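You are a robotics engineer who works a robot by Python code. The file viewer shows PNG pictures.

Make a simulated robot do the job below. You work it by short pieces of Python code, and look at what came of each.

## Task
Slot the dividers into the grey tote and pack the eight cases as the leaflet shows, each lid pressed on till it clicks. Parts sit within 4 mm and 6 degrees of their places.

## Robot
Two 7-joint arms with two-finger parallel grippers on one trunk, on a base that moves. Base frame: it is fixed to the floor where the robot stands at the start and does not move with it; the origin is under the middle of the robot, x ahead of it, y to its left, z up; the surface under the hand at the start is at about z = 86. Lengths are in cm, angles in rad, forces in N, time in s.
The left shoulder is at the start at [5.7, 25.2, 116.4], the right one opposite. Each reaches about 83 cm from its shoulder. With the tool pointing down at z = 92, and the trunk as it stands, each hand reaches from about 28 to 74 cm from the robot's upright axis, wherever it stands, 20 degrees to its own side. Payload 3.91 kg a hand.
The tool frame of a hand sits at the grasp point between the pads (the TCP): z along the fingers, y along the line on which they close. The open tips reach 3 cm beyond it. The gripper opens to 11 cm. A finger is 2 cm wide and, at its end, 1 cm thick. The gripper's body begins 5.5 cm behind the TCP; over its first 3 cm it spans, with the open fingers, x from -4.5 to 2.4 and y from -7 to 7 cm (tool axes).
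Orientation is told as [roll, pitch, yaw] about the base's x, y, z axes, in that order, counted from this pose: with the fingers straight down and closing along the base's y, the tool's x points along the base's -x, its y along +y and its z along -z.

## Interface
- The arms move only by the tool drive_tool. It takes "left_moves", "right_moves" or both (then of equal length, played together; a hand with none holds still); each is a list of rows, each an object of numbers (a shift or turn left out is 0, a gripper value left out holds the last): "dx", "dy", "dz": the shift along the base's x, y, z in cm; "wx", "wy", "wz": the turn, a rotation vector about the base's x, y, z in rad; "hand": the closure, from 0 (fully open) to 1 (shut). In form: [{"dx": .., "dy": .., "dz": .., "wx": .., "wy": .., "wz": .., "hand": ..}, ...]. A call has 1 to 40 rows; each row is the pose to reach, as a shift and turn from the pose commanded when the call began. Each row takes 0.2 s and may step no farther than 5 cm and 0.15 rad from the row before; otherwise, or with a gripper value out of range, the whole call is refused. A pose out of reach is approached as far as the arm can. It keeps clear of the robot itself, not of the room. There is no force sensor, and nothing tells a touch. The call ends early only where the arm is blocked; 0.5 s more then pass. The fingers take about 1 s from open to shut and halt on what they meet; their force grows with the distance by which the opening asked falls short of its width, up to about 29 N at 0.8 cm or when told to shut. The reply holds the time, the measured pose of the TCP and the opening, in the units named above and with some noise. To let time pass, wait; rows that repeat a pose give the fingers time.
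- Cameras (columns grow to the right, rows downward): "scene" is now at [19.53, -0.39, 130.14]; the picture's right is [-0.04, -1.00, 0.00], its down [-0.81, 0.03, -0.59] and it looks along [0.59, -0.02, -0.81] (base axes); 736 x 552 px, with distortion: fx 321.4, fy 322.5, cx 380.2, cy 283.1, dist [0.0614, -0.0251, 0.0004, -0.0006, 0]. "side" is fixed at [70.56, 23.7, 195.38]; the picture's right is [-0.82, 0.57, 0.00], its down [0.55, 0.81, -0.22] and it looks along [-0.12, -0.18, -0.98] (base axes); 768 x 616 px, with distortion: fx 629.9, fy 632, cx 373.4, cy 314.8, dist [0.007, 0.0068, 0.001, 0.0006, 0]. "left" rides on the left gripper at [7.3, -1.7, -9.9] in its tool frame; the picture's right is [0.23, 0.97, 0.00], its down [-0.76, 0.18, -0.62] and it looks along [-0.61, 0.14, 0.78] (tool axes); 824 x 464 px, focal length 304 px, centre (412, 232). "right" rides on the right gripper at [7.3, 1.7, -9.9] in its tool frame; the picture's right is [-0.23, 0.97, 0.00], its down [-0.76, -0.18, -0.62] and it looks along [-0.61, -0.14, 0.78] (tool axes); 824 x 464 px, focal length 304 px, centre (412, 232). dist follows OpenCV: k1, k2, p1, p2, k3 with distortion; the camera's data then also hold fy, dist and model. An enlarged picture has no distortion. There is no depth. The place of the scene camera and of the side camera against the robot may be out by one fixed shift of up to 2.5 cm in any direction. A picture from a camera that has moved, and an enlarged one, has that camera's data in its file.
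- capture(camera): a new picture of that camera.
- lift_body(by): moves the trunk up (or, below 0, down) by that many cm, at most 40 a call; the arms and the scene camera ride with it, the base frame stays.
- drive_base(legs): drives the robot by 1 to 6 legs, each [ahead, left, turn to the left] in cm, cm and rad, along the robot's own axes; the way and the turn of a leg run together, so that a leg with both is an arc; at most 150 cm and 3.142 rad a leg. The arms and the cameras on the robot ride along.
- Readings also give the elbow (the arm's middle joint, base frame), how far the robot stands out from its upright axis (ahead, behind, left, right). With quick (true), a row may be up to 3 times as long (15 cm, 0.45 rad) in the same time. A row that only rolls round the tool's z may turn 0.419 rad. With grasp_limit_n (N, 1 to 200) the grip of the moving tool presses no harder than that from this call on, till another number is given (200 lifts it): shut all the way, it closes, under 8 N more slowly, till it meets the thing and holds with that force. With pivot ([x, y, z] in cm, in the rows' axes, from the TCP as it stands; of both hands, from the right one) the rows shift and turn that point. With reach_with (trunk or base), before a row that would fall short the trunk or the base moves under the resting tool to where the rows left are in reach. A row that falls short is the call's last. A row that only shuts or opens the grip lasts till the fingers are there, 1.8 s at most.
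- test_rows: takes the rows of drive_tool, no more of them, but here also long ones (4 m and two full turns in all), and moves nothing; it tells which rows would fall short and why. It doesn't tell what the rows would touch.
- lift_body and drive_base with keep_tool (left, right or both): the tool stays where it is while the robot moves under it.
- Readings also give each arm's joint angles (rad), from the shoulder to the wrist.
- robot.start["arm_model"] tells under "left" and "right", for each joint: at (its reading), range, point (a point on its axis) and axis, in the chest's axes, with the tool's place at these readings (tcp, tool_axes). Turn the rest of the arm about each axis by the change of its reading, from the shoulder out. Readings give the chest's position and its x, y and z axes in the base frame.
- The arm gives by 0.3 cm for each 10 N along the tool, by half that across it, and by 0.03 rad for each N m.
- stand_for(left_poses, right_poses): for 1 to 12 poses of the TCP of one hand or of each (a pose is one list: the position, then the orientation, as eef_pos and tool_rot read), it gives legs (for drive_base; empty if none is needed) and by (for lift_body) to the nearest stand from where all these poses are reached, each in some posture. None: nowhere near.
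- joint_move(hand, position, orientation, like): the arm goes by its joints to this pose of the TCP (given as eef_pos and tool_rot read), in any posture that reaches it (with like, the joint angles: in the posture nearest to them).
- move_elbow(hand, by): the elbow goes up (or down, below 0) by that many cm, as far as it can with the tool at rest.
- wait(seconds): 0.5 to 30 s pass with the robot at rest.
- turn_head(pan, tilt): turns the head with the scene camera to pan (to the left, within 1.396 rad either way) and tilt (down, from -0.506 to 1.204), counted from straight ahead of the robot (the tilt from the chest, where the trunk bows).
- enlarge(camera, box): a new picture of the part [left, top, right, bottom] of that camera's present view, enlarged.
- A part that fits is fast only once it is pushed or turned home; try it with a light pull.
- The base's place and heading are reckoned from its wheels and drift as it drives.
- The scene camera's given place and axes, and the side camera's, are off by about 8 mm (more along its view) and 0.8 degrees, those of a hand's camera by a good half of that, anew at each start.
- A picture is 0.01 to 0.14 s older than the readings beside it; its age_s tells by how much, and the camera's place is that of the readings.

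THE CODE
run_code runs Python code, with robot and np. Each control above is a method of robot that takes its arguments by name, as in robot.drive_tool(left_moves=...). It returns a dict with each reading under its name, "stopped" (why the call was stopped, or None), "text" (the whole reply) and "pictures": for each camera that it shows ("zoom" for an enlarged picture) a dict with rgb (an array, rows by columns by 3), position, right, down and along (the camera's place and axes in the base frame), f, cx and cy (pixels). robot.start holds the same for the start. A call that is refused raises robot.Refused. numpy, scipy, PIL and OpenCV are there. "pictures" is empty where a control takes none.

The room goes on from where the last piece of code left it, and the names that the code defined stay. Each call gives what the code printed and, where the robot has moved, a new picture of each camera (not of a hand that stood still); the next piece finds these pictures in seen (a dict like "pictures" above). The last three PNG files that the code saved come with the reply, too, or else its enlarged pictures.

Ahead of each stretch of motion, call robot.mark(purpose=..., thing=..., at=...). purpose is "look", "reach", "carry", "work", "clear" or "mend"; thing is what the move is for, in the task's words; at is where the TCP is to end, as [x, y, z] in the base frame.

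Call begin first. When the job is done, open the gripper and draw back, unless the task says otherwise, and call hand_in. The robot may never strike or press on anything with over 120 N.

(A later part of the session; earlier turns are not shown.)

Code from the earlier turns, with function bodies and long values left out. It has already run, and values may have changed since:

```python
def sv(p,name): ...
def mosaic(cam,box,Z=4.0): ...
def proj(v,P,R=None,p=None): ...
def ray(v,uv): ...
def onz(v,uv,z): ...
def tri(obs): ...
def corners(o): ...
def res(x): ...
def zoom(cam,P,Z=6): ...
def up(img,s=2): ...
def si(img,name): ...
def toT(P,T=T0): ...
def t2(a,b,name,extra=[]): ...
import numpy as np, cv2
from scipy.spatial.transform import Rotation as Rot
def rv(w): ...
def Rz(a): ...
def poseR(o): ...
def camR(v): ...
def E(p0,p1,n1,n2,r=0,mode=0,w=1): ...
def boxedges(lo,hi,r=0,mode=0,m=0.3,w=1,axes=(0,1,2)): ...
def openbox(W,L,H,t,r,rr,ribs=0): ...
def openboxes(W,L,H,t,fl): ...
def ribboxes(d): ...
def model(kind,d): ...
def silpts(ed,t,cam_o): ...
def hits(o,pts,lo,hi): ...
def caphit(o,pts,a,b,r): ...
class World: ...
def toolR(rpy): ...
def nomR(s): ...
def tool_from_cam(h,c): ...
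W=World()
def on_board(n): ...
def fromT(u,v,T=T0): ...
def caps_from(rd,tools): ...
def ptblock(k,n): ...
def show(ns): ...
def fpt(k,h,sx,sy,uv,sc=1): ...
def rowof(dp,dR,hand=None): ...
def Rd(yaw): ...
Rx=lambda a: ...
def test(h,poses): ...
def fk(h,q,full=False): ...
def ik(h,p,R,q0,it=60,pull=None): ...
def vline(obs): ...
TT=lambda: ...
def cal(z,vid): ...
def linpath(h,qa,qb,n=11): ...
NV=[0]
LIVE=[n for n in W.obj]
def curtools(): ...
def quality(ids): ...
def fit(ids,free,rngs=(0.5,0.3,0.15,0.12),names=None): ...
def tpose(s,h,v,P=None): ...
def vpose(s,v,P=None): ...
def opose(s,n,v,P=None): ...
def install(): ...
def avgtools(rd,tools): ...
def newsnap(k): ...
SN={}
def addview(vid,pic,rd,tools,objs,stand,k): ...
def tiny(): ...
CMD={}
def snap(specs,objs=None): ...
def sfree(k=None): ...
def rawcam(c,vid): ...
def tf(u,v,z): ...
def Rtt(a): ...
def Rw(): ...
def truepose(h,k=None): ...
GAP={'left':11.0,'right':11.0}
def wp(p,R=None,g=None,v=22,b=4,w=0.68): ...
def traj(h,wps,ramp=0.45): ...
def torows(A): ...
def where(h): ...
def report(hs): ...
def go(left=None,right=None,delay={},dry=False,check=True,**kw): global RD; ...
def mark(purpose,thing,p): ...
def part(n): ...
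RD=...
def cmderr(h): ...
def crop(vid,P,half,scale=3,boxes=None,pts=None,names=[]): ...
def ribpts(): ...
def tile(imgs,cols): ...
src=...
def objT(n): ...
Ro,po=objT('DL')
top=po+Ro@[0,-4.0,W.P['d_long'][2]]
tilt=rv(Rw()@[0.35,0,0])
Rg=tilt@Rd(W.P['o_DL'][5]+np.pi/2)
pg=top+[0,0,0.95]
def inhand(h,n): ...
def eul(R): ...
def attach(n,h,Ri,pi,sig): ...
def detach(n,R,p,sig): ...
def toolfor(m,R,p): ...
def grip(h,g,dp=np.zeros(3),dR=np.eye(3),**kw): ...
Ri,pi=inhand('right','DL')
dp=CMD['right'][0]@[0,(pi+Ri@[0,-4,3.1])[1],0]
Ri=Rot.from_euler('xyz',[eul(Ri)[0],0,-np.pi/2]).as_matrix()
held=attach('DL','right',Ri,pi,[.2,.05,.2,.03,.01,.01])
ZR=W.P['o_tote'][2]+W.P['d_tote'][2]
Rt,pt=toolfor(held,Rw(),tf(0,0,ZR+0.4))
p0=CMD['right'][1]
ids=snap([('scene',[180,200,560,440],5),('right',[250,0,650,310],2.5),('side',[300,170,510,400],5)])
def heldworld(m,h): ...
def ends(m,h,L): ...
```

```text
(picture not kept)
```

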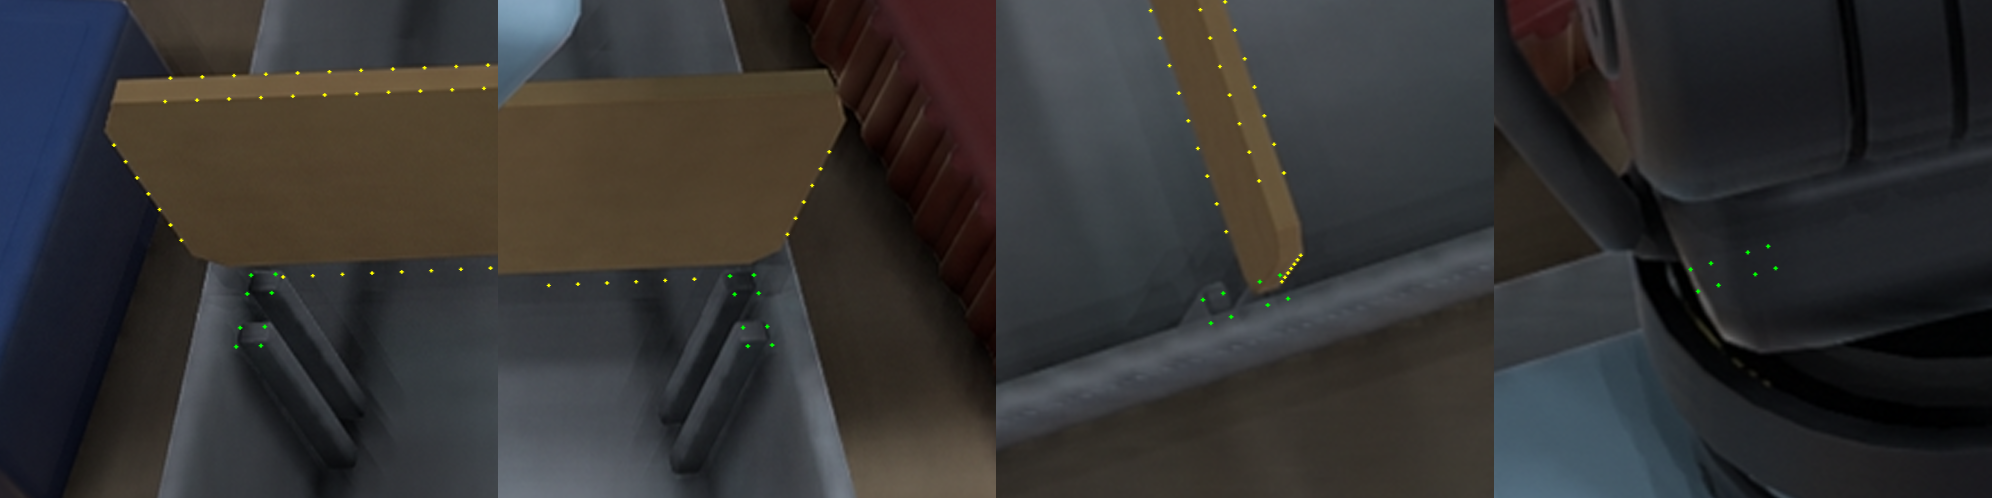

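```python
def setH(kind,H):
    d=W.P['d_'+kind]; dH=d[2]-H; d[2]=H; W.pr['d_'+kind][0][2]=H
    for n,ob in W.obj.items():
        if ob['kind']==kind:
            o=W.P['o_'+n]; o[:3]+=poseR(o)[:,2]*dH; W.pr['o_'+n][0][:3]=o[:3]
setH('long',3.8); setH('short',3.8)
src=src.replace("s*X,-Z,0,0,.3))","s*X,-Z,0,0,.7))"); install(); W.cache={}
def caps_from(rd,tools):
    caps=[]; A=np.array(rd['chest axes']).T
    for h,s in (('left',1),('right',-1)):
        Rt,pt=tools[h]; wr=pt-Rt[:,2]*19; el=np.array(rd[h+'_elbow']); sh=np.array(rd['chest position'])+A@[2,25.2*s,0]
        caps+=[(pt-Rt[:,2]*14,wr,5.5),(wr,el,7.2),(el,sh,7.5),(pt+Rt@[8,0,-11],pt+Rt@[-5.5,0,-10],2.5)]
    return caps
for k in ids: W.views[k]['caps']=caps_from(SN[NV[0]]['rd'],SN[NV[0]]['tools'])
for k,v in W.views.items():
    W.measure(k,rng=0.12,names=[n for n in ('DL','D1','D2','D3') if n in v['objs']] or None)
    for n in ('DL','D1','D2','D3'):   # lower edges in the rack lie in shadow
        if (k,n) in W.meas:
            m=W.meas[(k,n)]; ok=np.abs(m['w']-0.7)>0.01; W.meas[(k,n)]={a:b[ok] for a,b in m.items()}
fit(ids,sfree()+['o_'+held,'d_long'],rngs=(0.2,0.15,0.1))
W.solve(list(W.P),it=2); print(quality(ids))
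show(sfree()[1:]+['o_'+held,'d_long','d_short','d_tote','o_tote']); cmderr('right'); print(ends(held,'right',31.8))
si(tile([crop(k,tf(0,v,92.5),3,2.5,pts=ribpts(),names=[held]) for k,v in ((ids[0],15.5),(ids[0],-15.5),(ids[2],15.5))],3),'a.png')
```

```text
{'scene4': (0.16, 0.01, 1016), 'right4': (0.16, 0.01, 227), 'side4': (0.21, 0.01, 588)}
{'scene4': (0.15, 0.01, 1016), 'right4': (0.18, 0.02, 227), 'side4': (0.24, 0.01, 588)}
h_right4 [ 0.016  0.047  0.073 -0.002 -0.001 -0.   ] [0.032 0.036 0.029 0.001 0.001 0.001]
v_scene4 [-0.02  -0.058 -0.006  0.    -0.     0.   ] [0.048 0.052 0.047 0.001 0.001 0.001]
o_DL.25 [-2.171  0.004  5.945  2.789  0.002 -1.571] [0.028 0.01  0.053 0.002 0.002 0.001]
d_long [ 0.3   31.856  3.791  8.094  0.408] [0.004 0.026 0.026 0.012 0.016]
d_short [ 0.311 23.09   3.822  0.     0.396] [0.003 0.018 0.047 0.    0.019]
d_tote [24.028 32.847  4.434  0.358  0.193  8.085  0.47   0.26   0.3    3.85 ] [0.017 0.023 0.017 0.013 0.017 0.    0.    0.    0.    0.   ]
o_tote [48.931  2.409 87.133  0.     0.    -0.29 ] [0.047 0.047 0.055 0.    0.    0.001]
right true-cmd [-0.03   0.114  0.093] [-0.9 -2.2  1. ]
[[ -0.018 -15.759  92.418]
 [ -0.034 -15.759  96.209]
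 [ -0.034  16.041  92.416]
 [ -0.05   16.041  96.207]]
at 18 s; pictures: a.png
```

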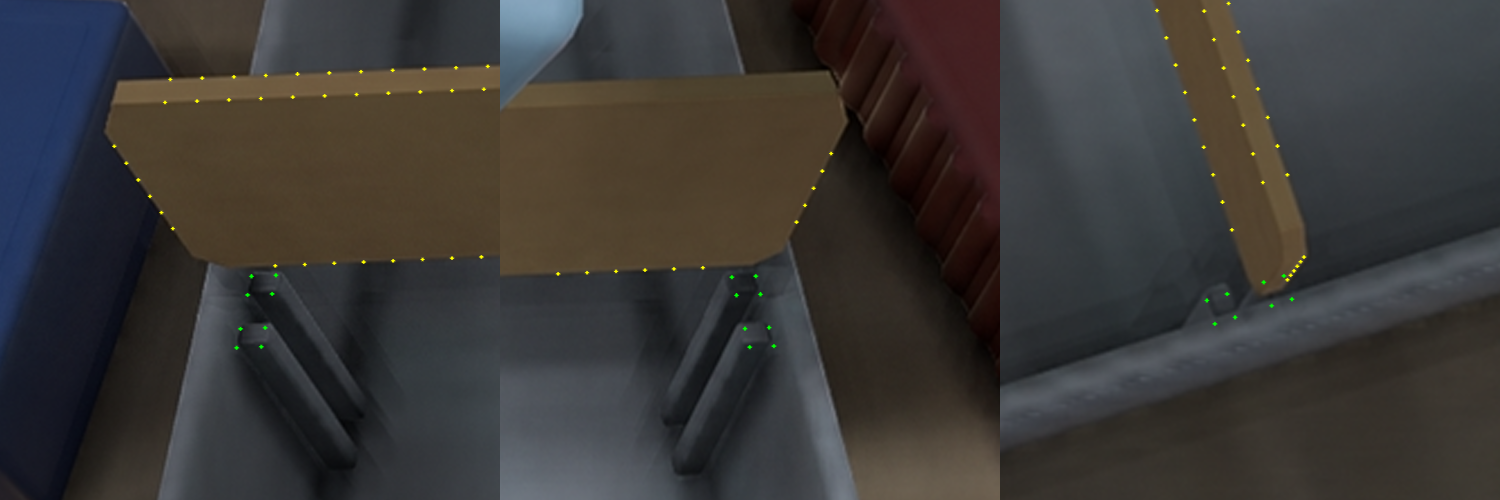

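```python
CMD['right']=truepose('right')
Rt,pt=toolfor(held,Rw(),tf(0,0,90.1))
go(right=[wp(pt+[0,0,1.6],Rt,v=3,b=0.3),wp(pt,v=2.5)])
def check(h,m,specs,rngs=(0.3,0.15,0.1),extra=[]):
    ids=snap(specs); fit(ids,sfree()+([] if m is None else ['o_'+m])+extra,rngs=rngs); cmderr(h)
    if m: print(m,W.P['o_'+m])
    return ids
ids=check('right',held,[('scene',[200,230,540,440],5),('right',[250,0,650,310],2),('side',[340,230,500,400],5)])
print(ends(held,'right',31.8))
si(tile([crop(k,tf(0,v,91.5),2.5,2) for k,v in ((ids[0],15.5),(ids[0],-15.5),(ids[2],15.5))],3),'a.png')
```

```text
right at [ 0.042 -4.169 94.9  ] err [ 0.027 -0.077 -0.029] mrad [-6.8  1.6  2.8] gap 0.21 q [1.648, 0.574, -1.306, 2.1, 1.398, -1.435, -0.106] elb [ -6. -40. 107.]
t 20.0 stopped None chest [14.88, 13.27, 117.22]
{'scene5': (0.19, 0.03, 640), 'right5': (0.23, 0.02, 142), 'side5': (0.17, 0.0, 293)}
right true-cmd [ 0.075 -0.032 -0.067] [-7.6  3.4  2.8]
DL.25 [-1.897 -0.006  6.131  2.707  0.003 -1.57 ]
[[  0.075 -16.1    91.154]
 [  0.087 -15.761  94.93 ]
 [  0.037  15.573  88.316]
 [  0.048  15.912  92.091]]
at 20 s; pictures: scene, right, side, none.png, a.png
```

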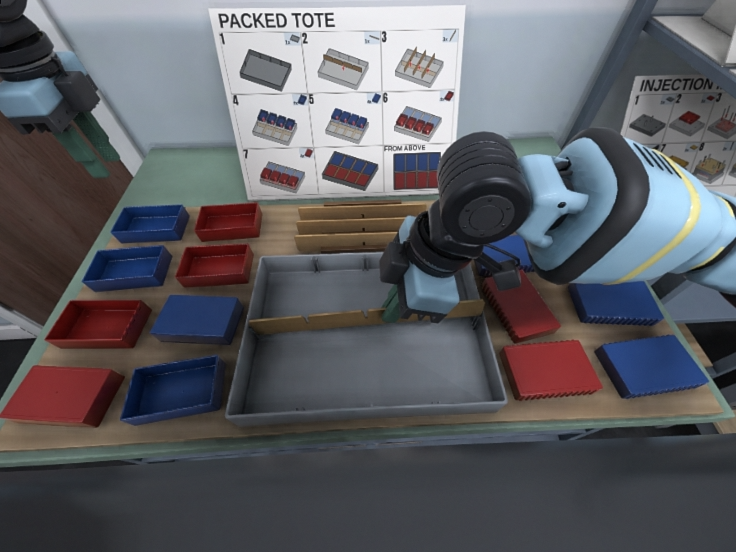

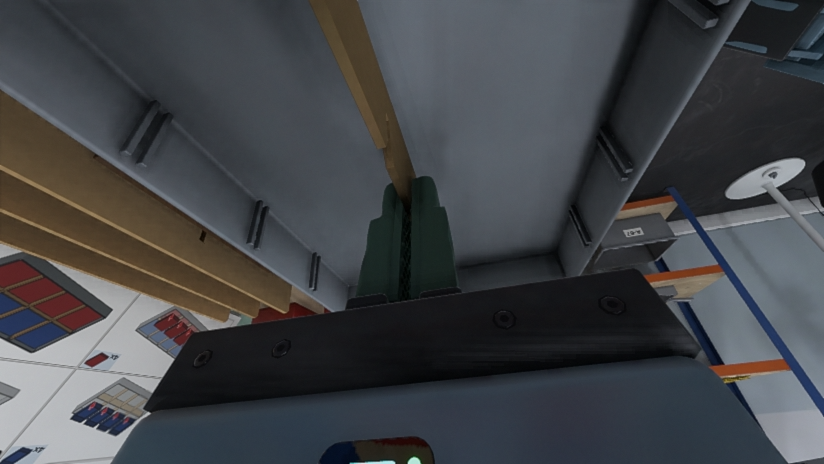

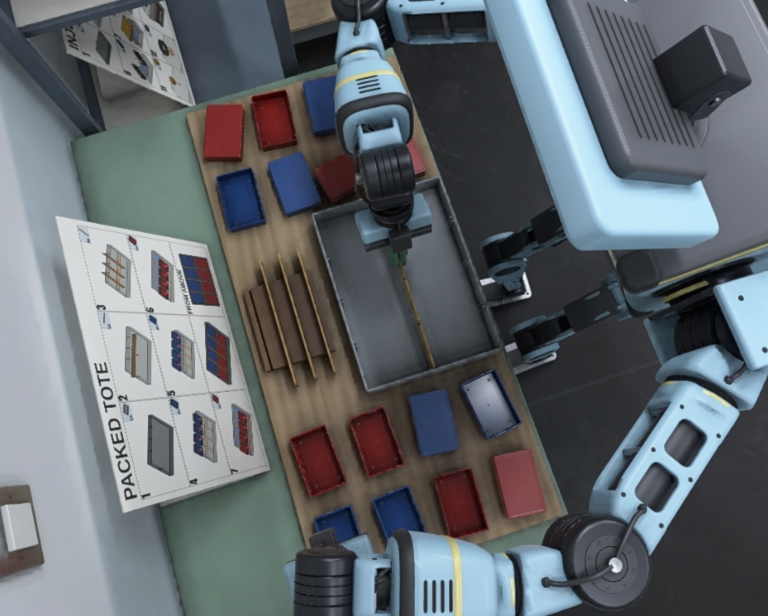

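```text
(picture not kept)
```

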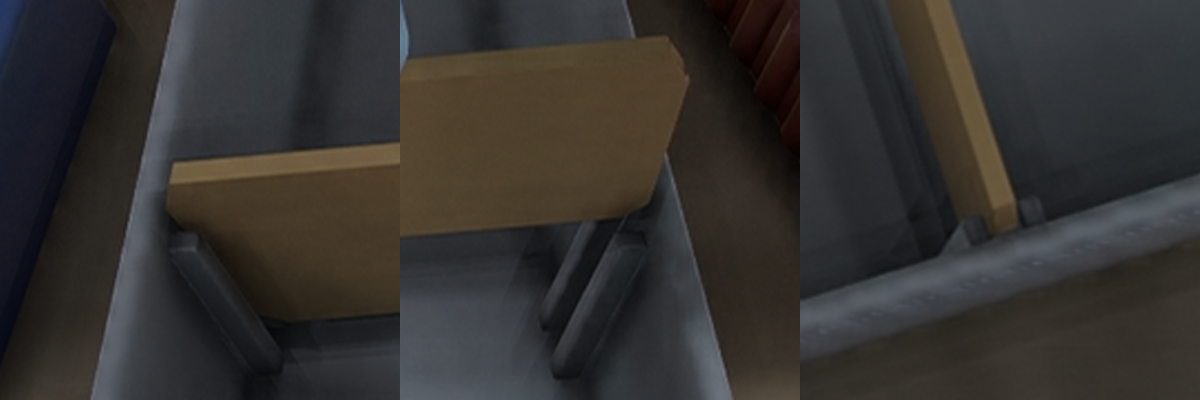

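```python
R,p=heldworld(held,'right')
mark('mend','long divider',CMD['right'][1])
# unloaded command pose, raised at the right end, drawn 0.9 mm towards the robot
Rc,pc=CMD['right']
go(right=np.array([np.r_[Rw()@[-0.07,0.1,0.15],Rw()@[-0.008,0,-0.002],0],np.r_[Rw()@[-0.07,0.1,0.15],Rw()@[-0.008,0,-0.002],0]]),check=False)
ids=check('right',held,[('scene',[200,230,540,440],5),('right',[250,0,650,310],2),('side',[340,230,500,400],5)])
print(ends(held,'right',31.85))
si(tile([crop(k,tf(0,v,91.3),1.5,2,pts=ribpts()) for k,v in ((ids[0],15.7),(ids[0],-15.7),(ids[2],15.7))],3),'a.png')
```

```text
right at [ 0.023 -4.174 94.9  ] err [ 0.078 -0.183 -0.179] mrad [0.2 1.7 6.8] gap 0.21 q [1.648, 0.574, -1.306, 2.101, 1.398, -1.435, -0.105] elb [ -6. -40. 107.]
t 20.4 stopped None chest [14.9, 13.24, 117.22]
{'scene6': (0.18, 0.03, 638), 'right6': (0.21, 0.02, 141), 'side6': (0.17, 0.0, 296)}
right true-cmd [ 0.118 -0.139 -0.213] [-0.1  2.6  5.7]
DL.25 [-1.904 -0.002  6.129  2.708  0.003 -1.571]
[[  0.079 -16.129  91.162]
 [  0.085 -15.79   94.938]
 [ -0.026  15.594  88.32 ]
 [ -0.02   15.932  92.096]]
at 20 s; pictures: scene, side, none.png, a.png
```

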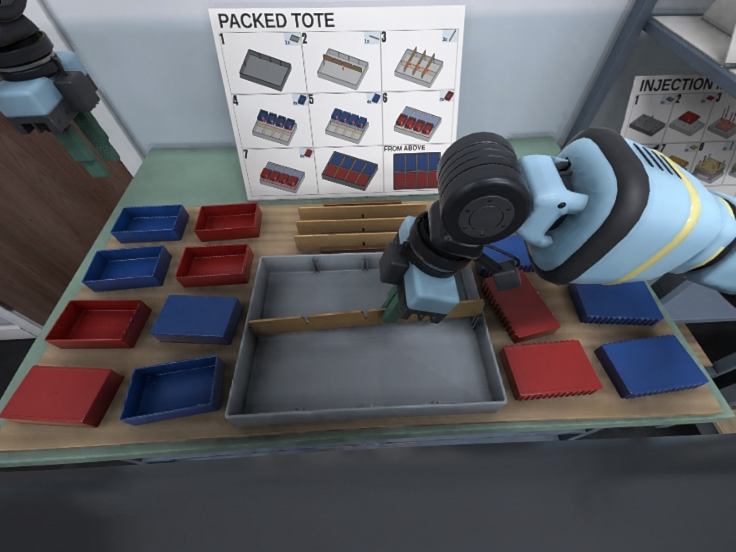

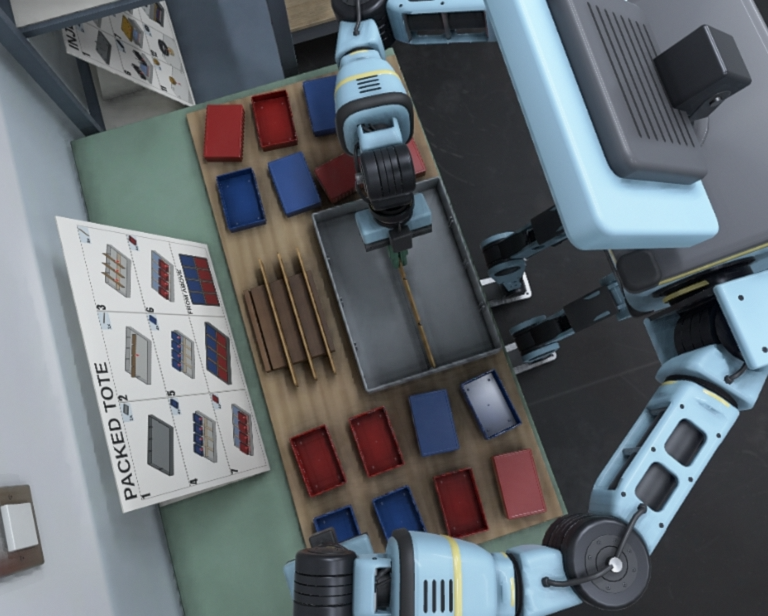

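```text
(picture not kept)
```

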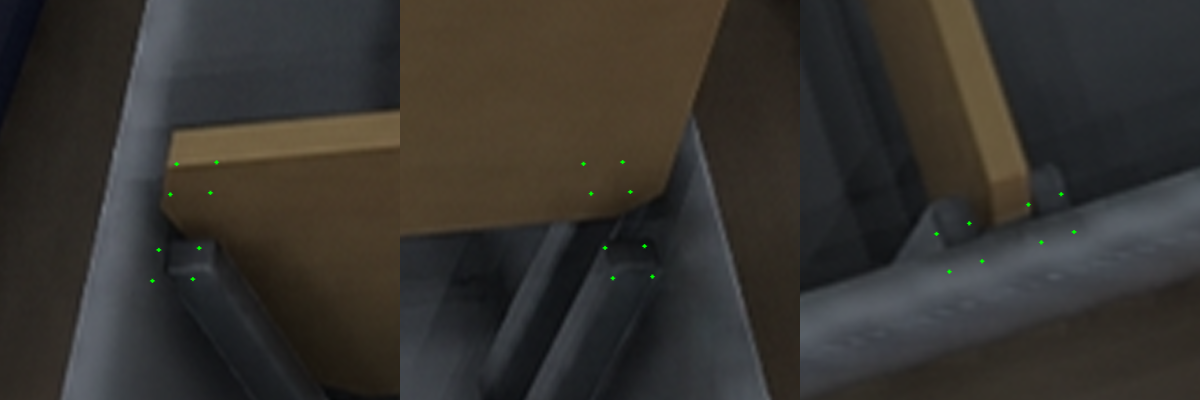

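```python
TOTE=['tote']
def renew(n,ids,sig=None):
    R,p=objT(n); m=detach(n,R,p,sig if sig is not None else [.3,.3,0,0,0,.02])
    for k in ids:
        v=W.views[k]; v['objs']=[m if q==n else q for q in v['objs']]; W.meas.pop((k,n),None)
    return m
late=[k for k,v in W.views.items() if v['snap']>=5]
TOTE[0]=renew('tote',late)
fit(late,sfree(5)+sfree(6)+['o_'+held,'o_'+TOTE[0]],rngs=(0.25,0.15,0.1))
o=W.P['o_'+TOTE[0]]; print(toT(o[:3],TT()),(o[5]-TT()[2])*1000, W.sd['o_'+TOTE[0]])
TT=lambda: W.P['o_'+TOTE[0]][[0,1,5]]
def ribpts():
    o=W.P['o_'+TOTE[0]]; out=[]
    for lo,hi in ribboxes(W.P['d_tote']): out+=[o[:3]+poseR(o)@[x,y,hi[2]] for x in (lo[0],hi[0]) for y in (lo[1],hi[1])]
    return out
print(ends(held,'right',31.85)); cmderr('right')
si(tile([crop(k,tf(0,v,91.3),1.5,2,pts=ribpts(),names=[held,TOTE[0]]) for k,v in ((ids[0],15.7),(ids[0],-15.7),(ids[2],15.7))],3),'a.png')
```

```text
{'scene5': (0.15, 0.01, 637), 'right5': (0.26, 0.02, 143), 'side5': (0.22, 0.0, 330), 'scene6': (0.16, 0.01, 634), 'right6': (0.28, 0.02, 140), 'side6': (0.19, 0.0, 331)}
[-0.013 -0.118 87.133] -0.9416446330731687 [0.005 0.005 0.    0.    0.    0.   ]
[[  0.097 -16.038  91.156]
 [  0.103 -15.699  94.931]
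 [ -0.026  15.683  88.302]
 [ -0.021  16.023  92.078]]
right true-cmd [ 0.11  -0.139 -0.211] [0.  2.5 6. ]
at 20 s; pictures: a.png
```

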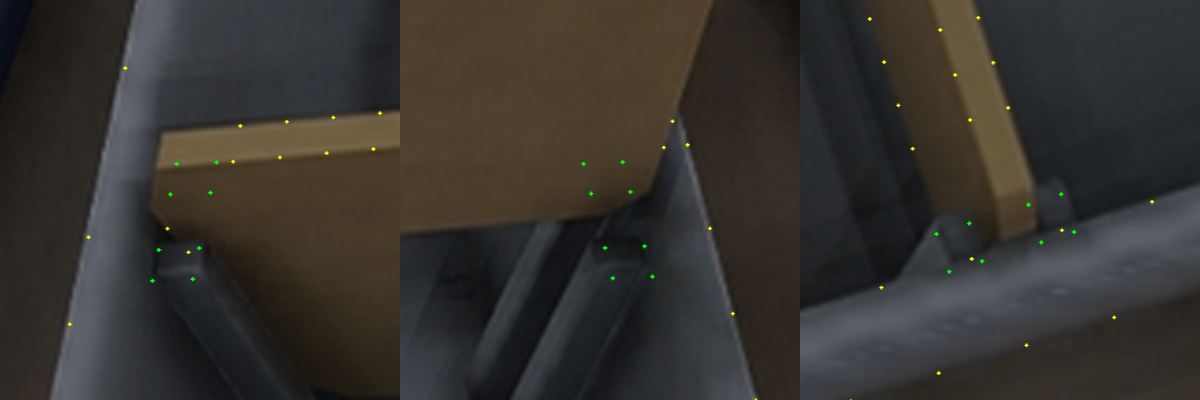

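```python
c0=curtools()[0]['right']
RD=robot.wait(seconds=0.6); report(['right'])
c1=curtools()[0]['right']; print(Rw().T@(c1[1]-c0[1]),Rw().T@Rot.from_matrix(c1[0]@c0[0].T).as_rotvec()*1000)
```

```text
right at [ 0.075 -3.962 95.07 ] err [ 0.113 -0.089 -0.009] mrad [0.2 3.5 7.5] gap 0.21 q [1.648, 0.572, -1.306, 2.1, 1.396, -1.435, -0.105] elb [ -6. -40. 107.]
t 21.0 stopped None chest [14.89, 13.24, 117.23]
[ 0.057 -0.007  0.039] [-1.233 -1.238 -2.856]
at 21 s; pictures: scene, side
```

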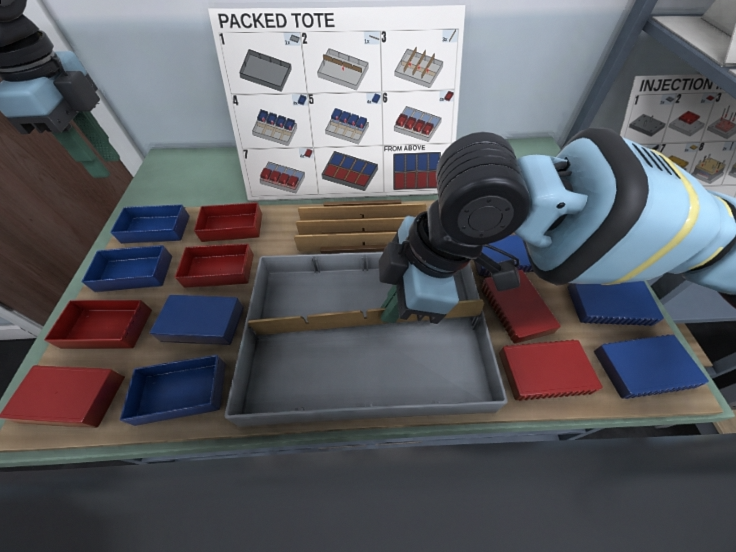

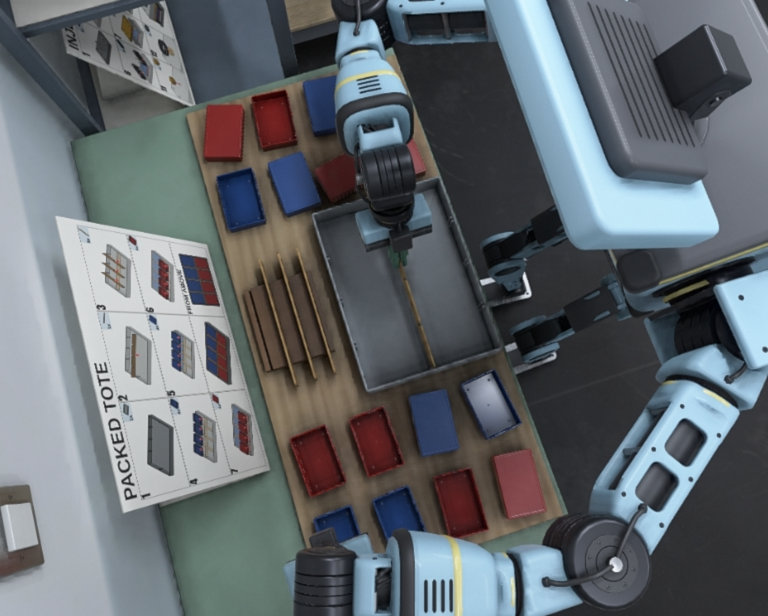

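```python
Rc,pc=CMD['right']; R,p=heldworld(held,'right'); Rt,pt=truepose('right')
tl=np.arcsin((Rw().T@R[:,1])[2]); print(tl)
dR1=rv(Rw()@[0,0,-0.005]); p1=pc+Rw()@[-0.11,0,0]
go(right=[wp(p1,dR1@Rc,v=0.4,b=0),wp(p1+Rw()@[-0.02,0.0,-0.15],dR1@rv(Rw()@[-tl+0.008,0,0])@Rc,v=2,w=0.1)])
ids=check('right',held,[('scene',[200,230,540,440],5),('right',[250,0,650,310],2),('side',[340,230,500,400],5)],rngs=(0.6,0.3,0.15,0.1),extra=[])
print(ends(held,'right',31.85))
si(tile([crop(k,tf(0,v,91.3),2.5,2,pts=ribpts(),names=[held,TOTE[0]]) for k,v in ((ids[0],15.7),(ids[0],-15.7),(ids[2],15.7))],3),'a.png')
```

```text
-0.08970765400476216
right at [-0.07  -4.109 94.96 ] err [ 0.099 -0.236  0.031] mrad [-23.5   0.6   4.5] gap 0.23 q [1.611, 0.613, -1.278, 2.124, 1.393, -1.37, -0.126] elb [ -6. -41. 106.]
t 22.7 stopped None chest [14.87, 13.24, 117.23]
{'scene7': (0.16, 0.02, 658), 'right7': (0.18, 0.01, 169), 'side7': (0.16, 0.01, 352)}
right true-cmd [ 0.146 -0.233 -0.001] [-24.7   1.2   2.5]
DL.25 [-1.645 -0.004  6.275  2.644  0.002 -1.571]
[[ -0.083 -15.931  91.137]
 [ -0.078 -15.627  94.915]
 [  0.042  15.816  88.584]
 [  0.047  16.12   92.362]]
at 23 s; pictures: scene, right, side, none.png, a.png
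```

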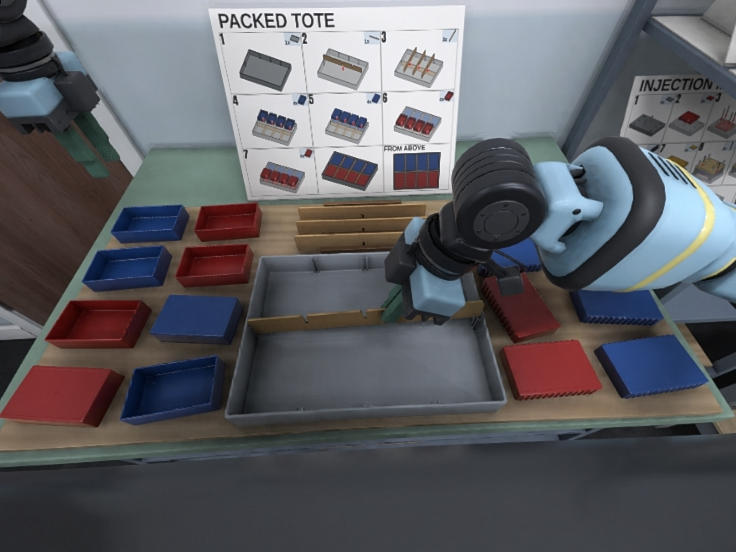

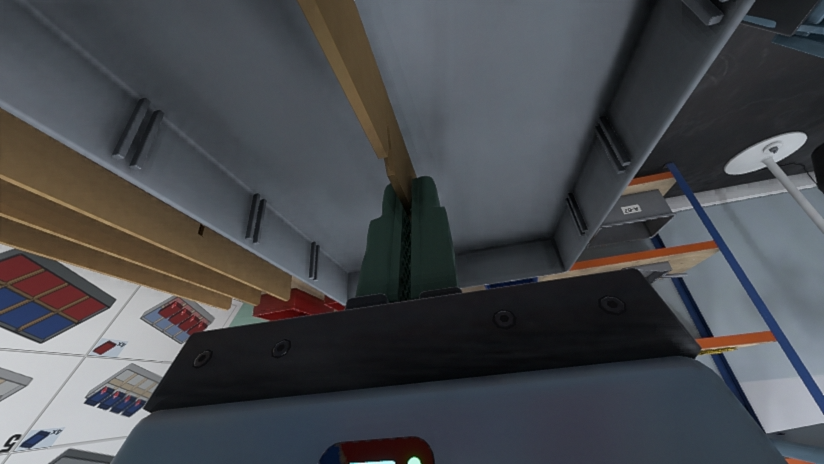

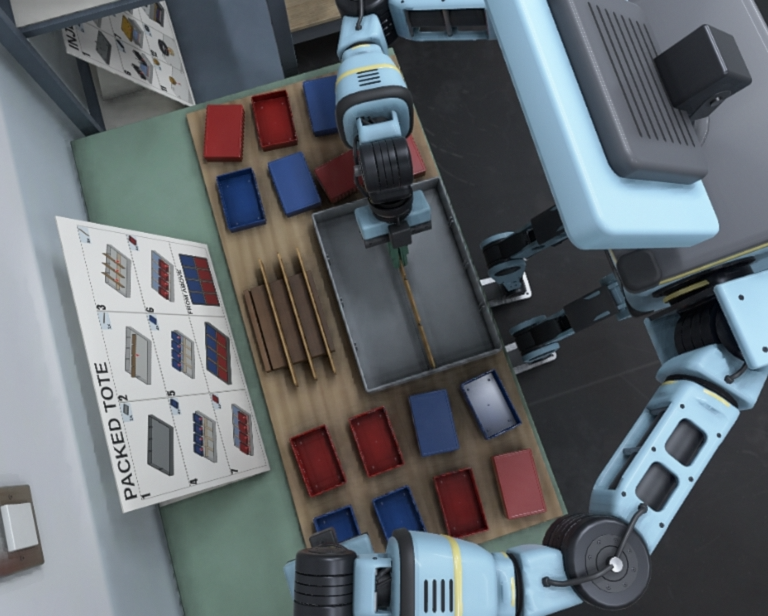

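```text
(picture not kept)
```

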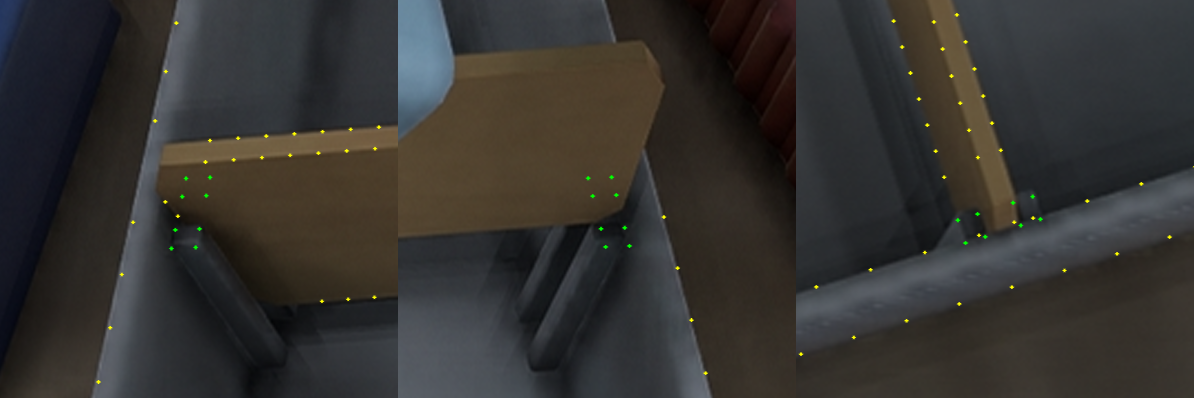

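```python
Rc,pc=CMD['right']
go(right=[wp(pc+Rw()@[0.12,0,0],v=1,b=0),wp(pc+Rw()@[0.30,0,0],v=0.15)])
ids=check('right',held,[('scene',[200,230,540,440],5),('right',[250,0,650,310],2),('side',[340,230,500,400],5)],rngs=(0.4,0.25,0.15,0.1),extra=[])
TOTE[0]=renew(TOTE[0],ids); o0=W.P['o_'+TOTE[0]].copy(); fit(ids,sfree()+['o_'+held,'o_'+TOTE[0]],rngs=(0.2,0.1)); print('tote moved',W.P['o_'+TOTE[0]]-o0)
print(ends(held,'right',31.85))
si(tile([crop(k,tf(0,v,91.3),2.5,2,pts=ribpts(),names=[held,TOTE[0]]) for k,v in ((ids[0],15.7),(ids[0],-15.7),(ids[2],15.7))],3),'a.png')
```

```text
right at [ 0.168 -3.925 94.72 ] err [ 0.036 -0.051 -0.209] mrad [2.5 0.5 5.6] gap 0.23 q [1.595, 0.62, -1.272, 2.117, 1.391, -1.347, -0.145] elb [ -7. -41. 106.]
t 24.4 stopped None chest [14.89, 13.24, 117.22]
{'scene8': (0.21, 0.06, 605), 'right8': (0.38, 0.1, 173), 'side8': (0.21, 0.03, 293)}
right true-cmd [ 0.073 -0.082 -0.199] [2.  5.2 4.4]
DL.25 [-1.596 -0.031  6.356  2.636  0.004 -1.571]
{'scene8': (0.16, 0.02, 651), 'right8': (0.21, 0.02, 169), 'side8': (0.19, 0.01, 321)}
tote moved [ 0.135 -0.067  0.     0.     0.    -0.003]
[[  0.071 -15.656  90.67 ]
 [  0.078 -15.425  94.454]
 [  0.056  16.135  88.732]
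 [  0.063  16.365  92.516]]
at 24 s; pictures: scene, side, none.png, a.png
```

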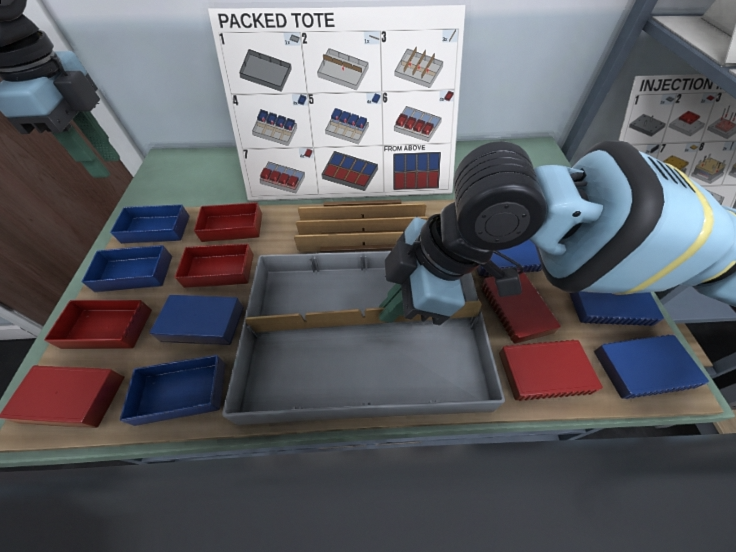

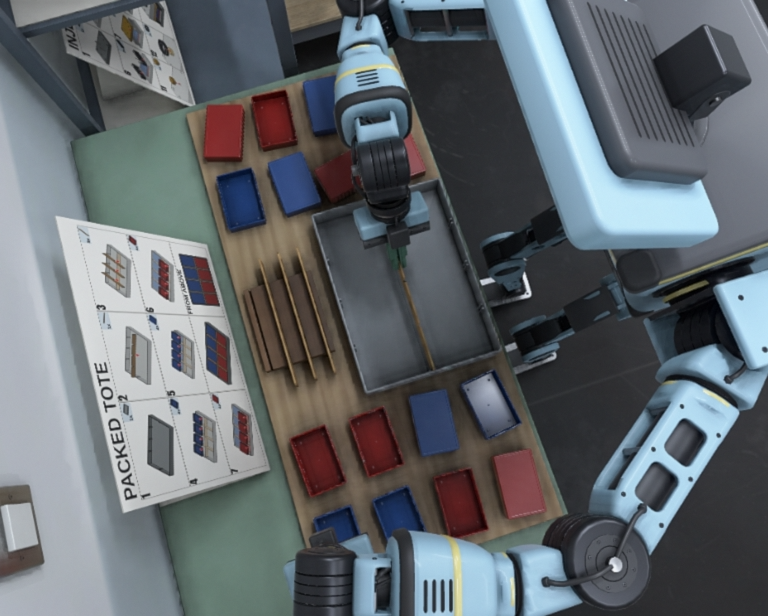

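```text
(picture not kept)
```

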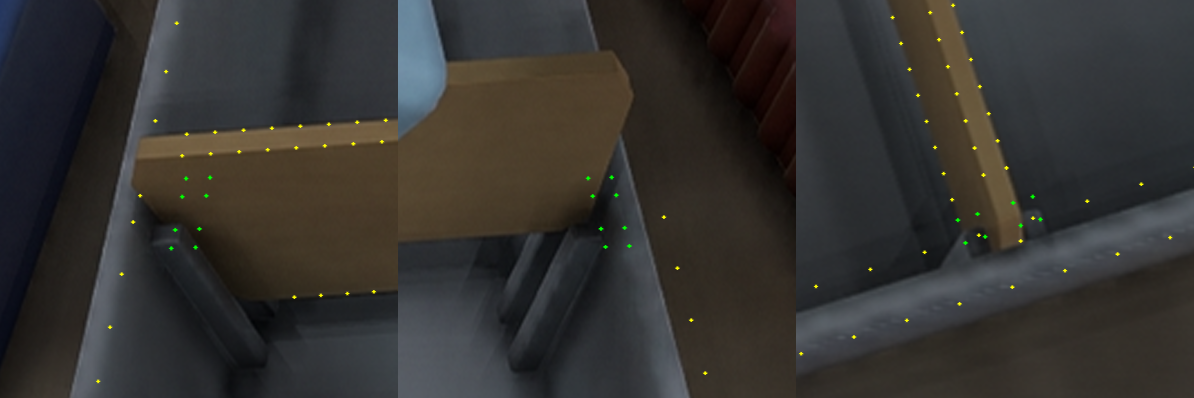

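```python
W.P['o_'+TOTE[0]][:2]+=(Rw()@[0,0.3,0])[:2]
fit(ids,sfree()+['o_'+held,'o_'+TOTE[0]],rngs=(0.4,0.25,0.15,0.1)); print('tote vs start',toT(W.P['o_'+TOTE[0]][:2],W.P['o_tote'][[0,1,5]]),TT()[2]-W.P['o_tote'][5])
print(ends(held,'right',31.85))
ZF=W.P['o_tote'][2]+0.35
CMD['right']=truepose('right')
Rt,pt=toolfor(held,Rw(),tf(0,0,88.9))
mark('work','long divider',pt+[0,0,ZF-88.9])
go(right=[wp(pt,Rt,v=2,w=0.12,b=0.2),wp(pt+[0,0,ZF-0.25-88.9],v=2)])
ids=snap([('scene',[200,230,540,440],5),('right',[250,0,650,310],2),('side',[300,170,510,400],4)])
TOTE[0]=renew(TOTE[0],ids); fit(ids,sfree()+['o_'+held,'o_'+TOTE[0]],rngs=(0.5,0.3,0.15,0.1)); cmderr('right')
print(ends(held,'right',31.85)); print('tote vs start',toT(W.P['o_'+TOTE[0]][:2],W.P['o_tote'][[0,1,5]]),TT()[2]-W.P['o_tote'][5])
si(tile([crop(k,tf(0,v,90),2.5,2,pts=ribpts(),names=[held,TOTE[0]]) for k,v in ((ids[0],15.7),(ids[0],-15.7),(ids[2],15.7))],3),'a.png')
```

```text
{'scene8': (0.16, 0.01, 667), 'right8': (0.17, 0.02, 169), 'side8': (0.17, 0.01, 353)}
tote vs start [0.144 0.122] -0.004259063842606492
[[  0.069 -15.926  90.664]
 [  0.076 -15.696  94.448]
 [  0.042  15.865  88.727]
 [  0.049  16.095  92.511]]
right at [ 0.082 -4.46  92.21 ] err [ 0.074 -0.012  0.249] mrad [ 1.9 -4.6 -2.2] gap 0.21 q [1.532, 0.663, -1.295, 2.117, 1.349, -1.241, -0.197] elb [ -8. -43. 105.]
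t 26.2 stopped None chest [14.83, 13.26, 117.28]
{'scene9': (0.16, 0.01, 696), 'right9': (0.25, 0.03, 120), 'side9': (0.26, 0.01, 588)}
right true-cmd [ 0.044 -0.022  0.288] [ 0.4 -3.2 -1.2]
[[  0.005 -15.951  87.51 ]
 [  0.008 -15.957  91.301]
 [  0.037  15.899  87.555]
 [  0.039  15.893  91.346]]
tote vs start [0.167 0.13 ] -0.003107573787319129
at 26 s; pictures: scene, right, side, none.png, a.png
```

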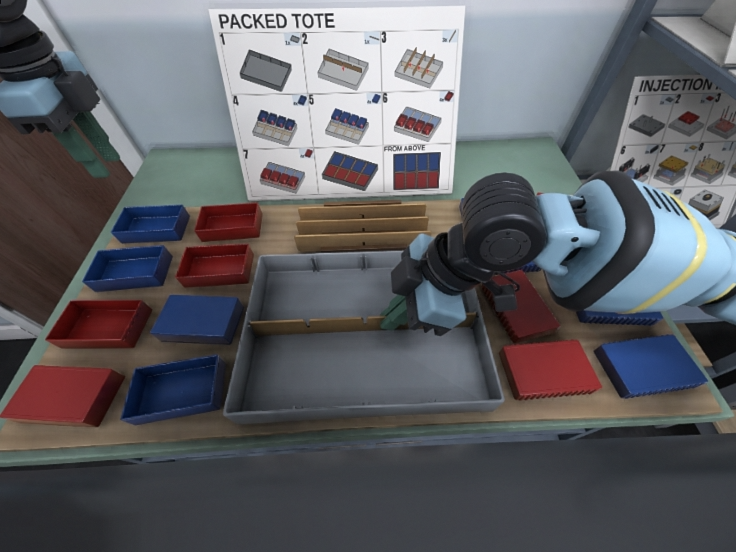

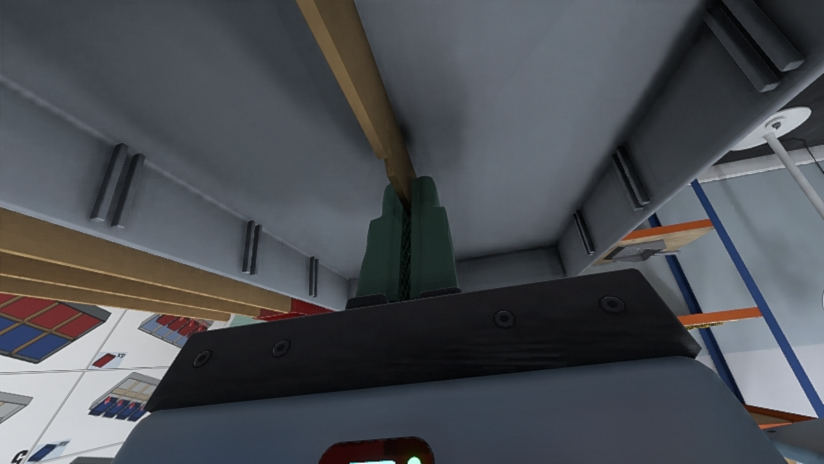

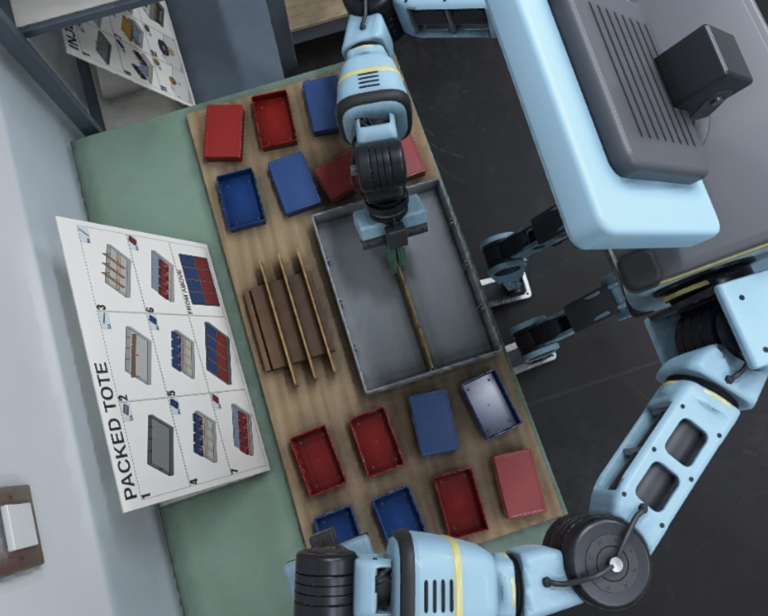

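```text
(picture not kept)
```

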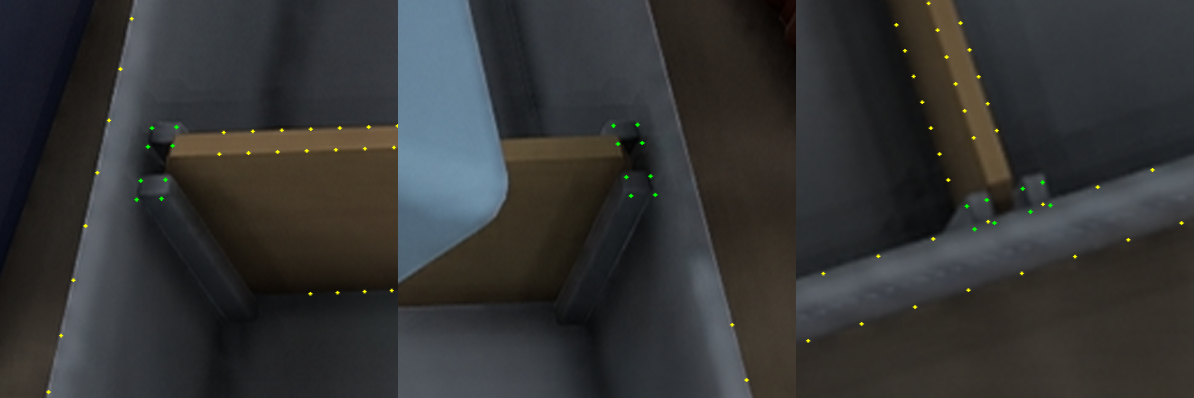

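```python
Rc,pc=CMD['right']; phome=truepose('right')[1]
go(right=[wp(pc-[0,0,0.4],v=1.5,b=0),wp(pc-[0,0,0.42],v=0.1,b=0),wp(pc+[0,0,0.6],v=2)])
ids=snap([('scene',[200,230,540,440],4),('right',[250,0,650,310],2)])
tt=renew(TOTE[0],ids,[.3,.3,.3,.02,.02,.02]); fit(ids,sfree()+['o_'+held,'o_'+tt],rngs=(0.3,0.15,0.1)); cmderr('right')
print(ends(held,'right',31.85)); print(W.P['o_'+tt]-W.P['o_'+TOTE[0]])
```

```text
right at [-0.091 -4.439 92.71 ] err [-0.071  0.018  0.149] mrad [-4.1 -2.   0.2] gap 0.21 q [1.539, 0.661, -1.29, 2.121, 1.358, -1.255, -0.19] elb [ -8. -43. 105.]
t 27.7 stopped None chest [14.89, 13.26, 117.25]
{'scene10': (0.12, 0.01, 672), 'right10': (0.18, 0.02, 133)}
right true-cmd [ 0.015 -0.013  0.129] [-6.2 -1.2 -0.5]
[[  0.032 -15.959  87.886]
 [  0.032 -15.987  91.677]
 [ -0.117  15.889  88.123]
 [ -0.116  15.861  91.913]]
[-0.019  0.025  0.032 -0.     0.001 -0.001]
at 28 s; pictures: scene, right, side, none.png
```

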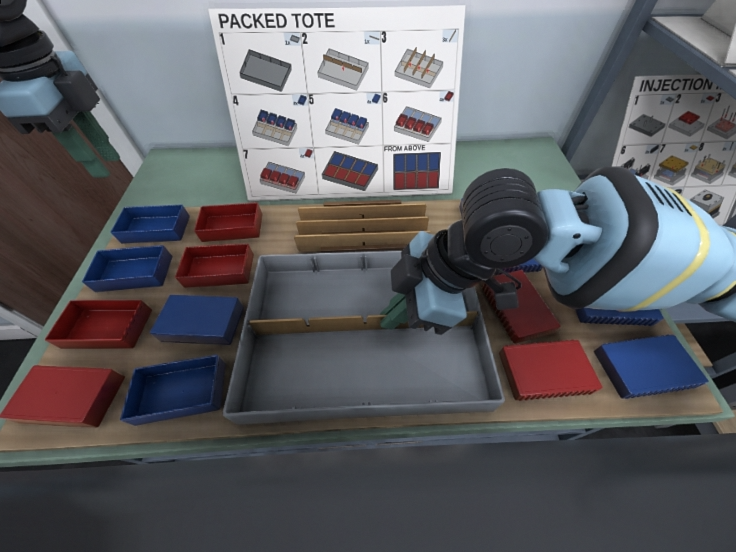

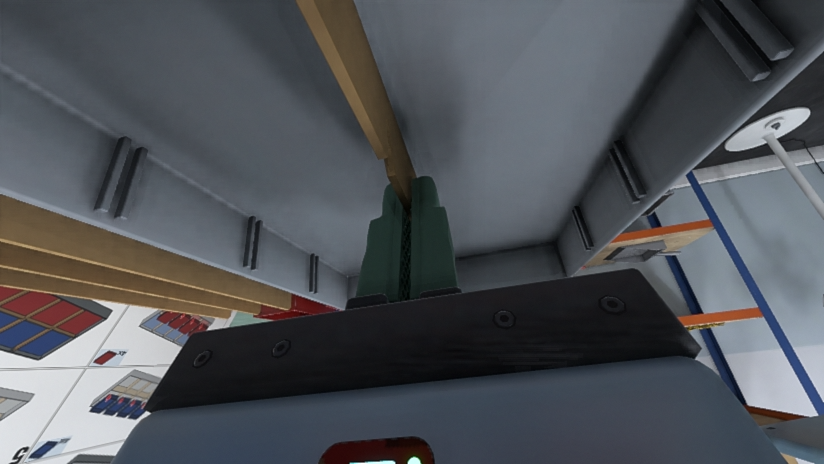

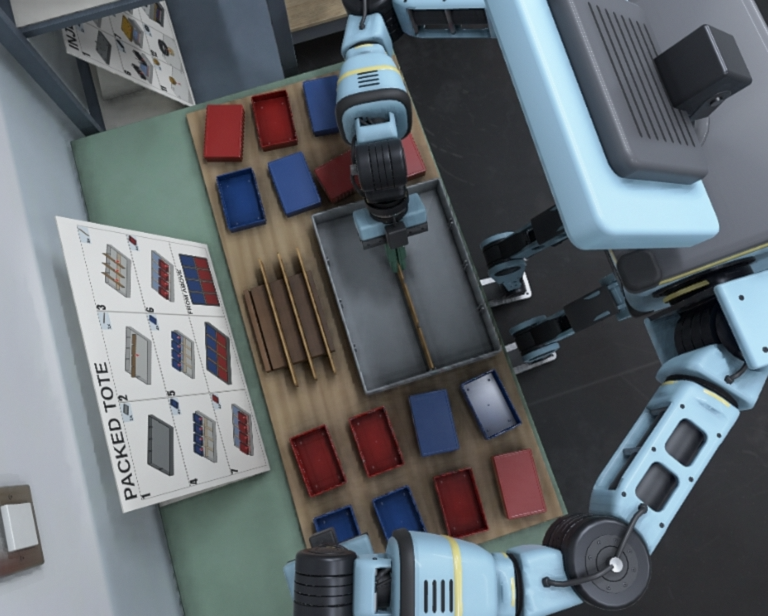

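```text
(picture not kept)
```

```python
LIVE.remove(tt); LIVE.append(TOTE[0])
for k in ids: W.views[k]['skip']=True
for q in [q for q in W.meas if q[0] in ids]: W.meas.pop(q)
Rc,pc=CMD['right']
go(right=[wp(pc+[0,0,-0.65]+Rw()@[0,0.03,0],v=2)])
mark('clear','long divider',pc+[0,0,5])
grip('right',2.0)
DLs=detach(held,Rw(),tf(0,0,87.52),[.1,.15,.05,.003,.02,.005])
def divgrasp(n,off=-2.0):
    Ro,po=objT(n); return Rd(W.P['o_'+n][5]+np.pi/2),po+Ro@[0,off,W.P['d_short'][2]]+[0,0,1.0]
Rg,pg=divgrasp('D1'); pc=CMD['right'][1]
mark('reach','short divider',pg)
go(right=[wp(pc+[0,0,5.5],v=12,b=2.5),wp(pg+[0,0,4.8],Rg,b=2.5),wp(pg,v=7)])
ids=snap([('scene',[190,140,560,440],4),('right',[250,0,800,310],2),('side',[230,170,510,400],4)])
TOTE[0]=renew(TOTE[0],ids); fit(ids,sfree()+['o_'+DLs,'o_'+TOTE[0]],rngs=(0.3,0.15,0.1)); cmderr('right')
print(ends(DLs,None,31.85)); Ri,pi=inhand('right','D1'); print(eul(Ri),pi+Ri@[0,-2,2.8])
```

```text
right at [ 0.001 -4.432 92.34 ] err [ 0.021 -0.005  0.429] mrad [-1.1 -3.8 -0.7] gap 0.21 q [1.531, 0.66, -1.293, 2.115, 1.347, -1.244, -0.197] elb [ -8. -43. 105.]
t 28.4 stopped None chest [14.84, 13.29, 117.28]
right at [ 0.064 -4.362 91.89 ] err [ 0.084  0.066 -0.021] mrad [-0.   6.8  0.1] gap 1.99 q [1.525, 0.658, -1.295, 2.108, 1.351, -1.243, -0.201] elb [ -8. -42. 105.]
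t 28.9 stopped None chest [14.9, 13.25, 117.25]
right at [15.875 -2.068 92.72 ] err [-0.033  0.004  0.172] mrad [ 2.  -2.  -3.1] gap 1.99 q [1.815, 0.178, -1.443, 1.271, 1.377, -1.607, -0.492] elb [ -1. -27. 111.]
t 31.4 stopped None chest [14.87, 13.38, 117.34]
{'scene11': (0.15, 0.01, 1277), 'right11': (0.25, 0.06, 361), 'side11': (0.26, 0.01, 648)}
right true-cmd [-0.035  0.085  0.132] [ 0.9 -2.9 -2.4]
[[  0.024 -15.83   87.545]
 [  0.04  -15.829  91.336]
 [  0.023  16.02   87.54 ]
 [  0.04   16.021  91.33 ]]
[ 3.141  0.014 -1.573] [ 0.087 -0.046  2.154]
at 31 s; pictures: scene, right, side, none.png
```

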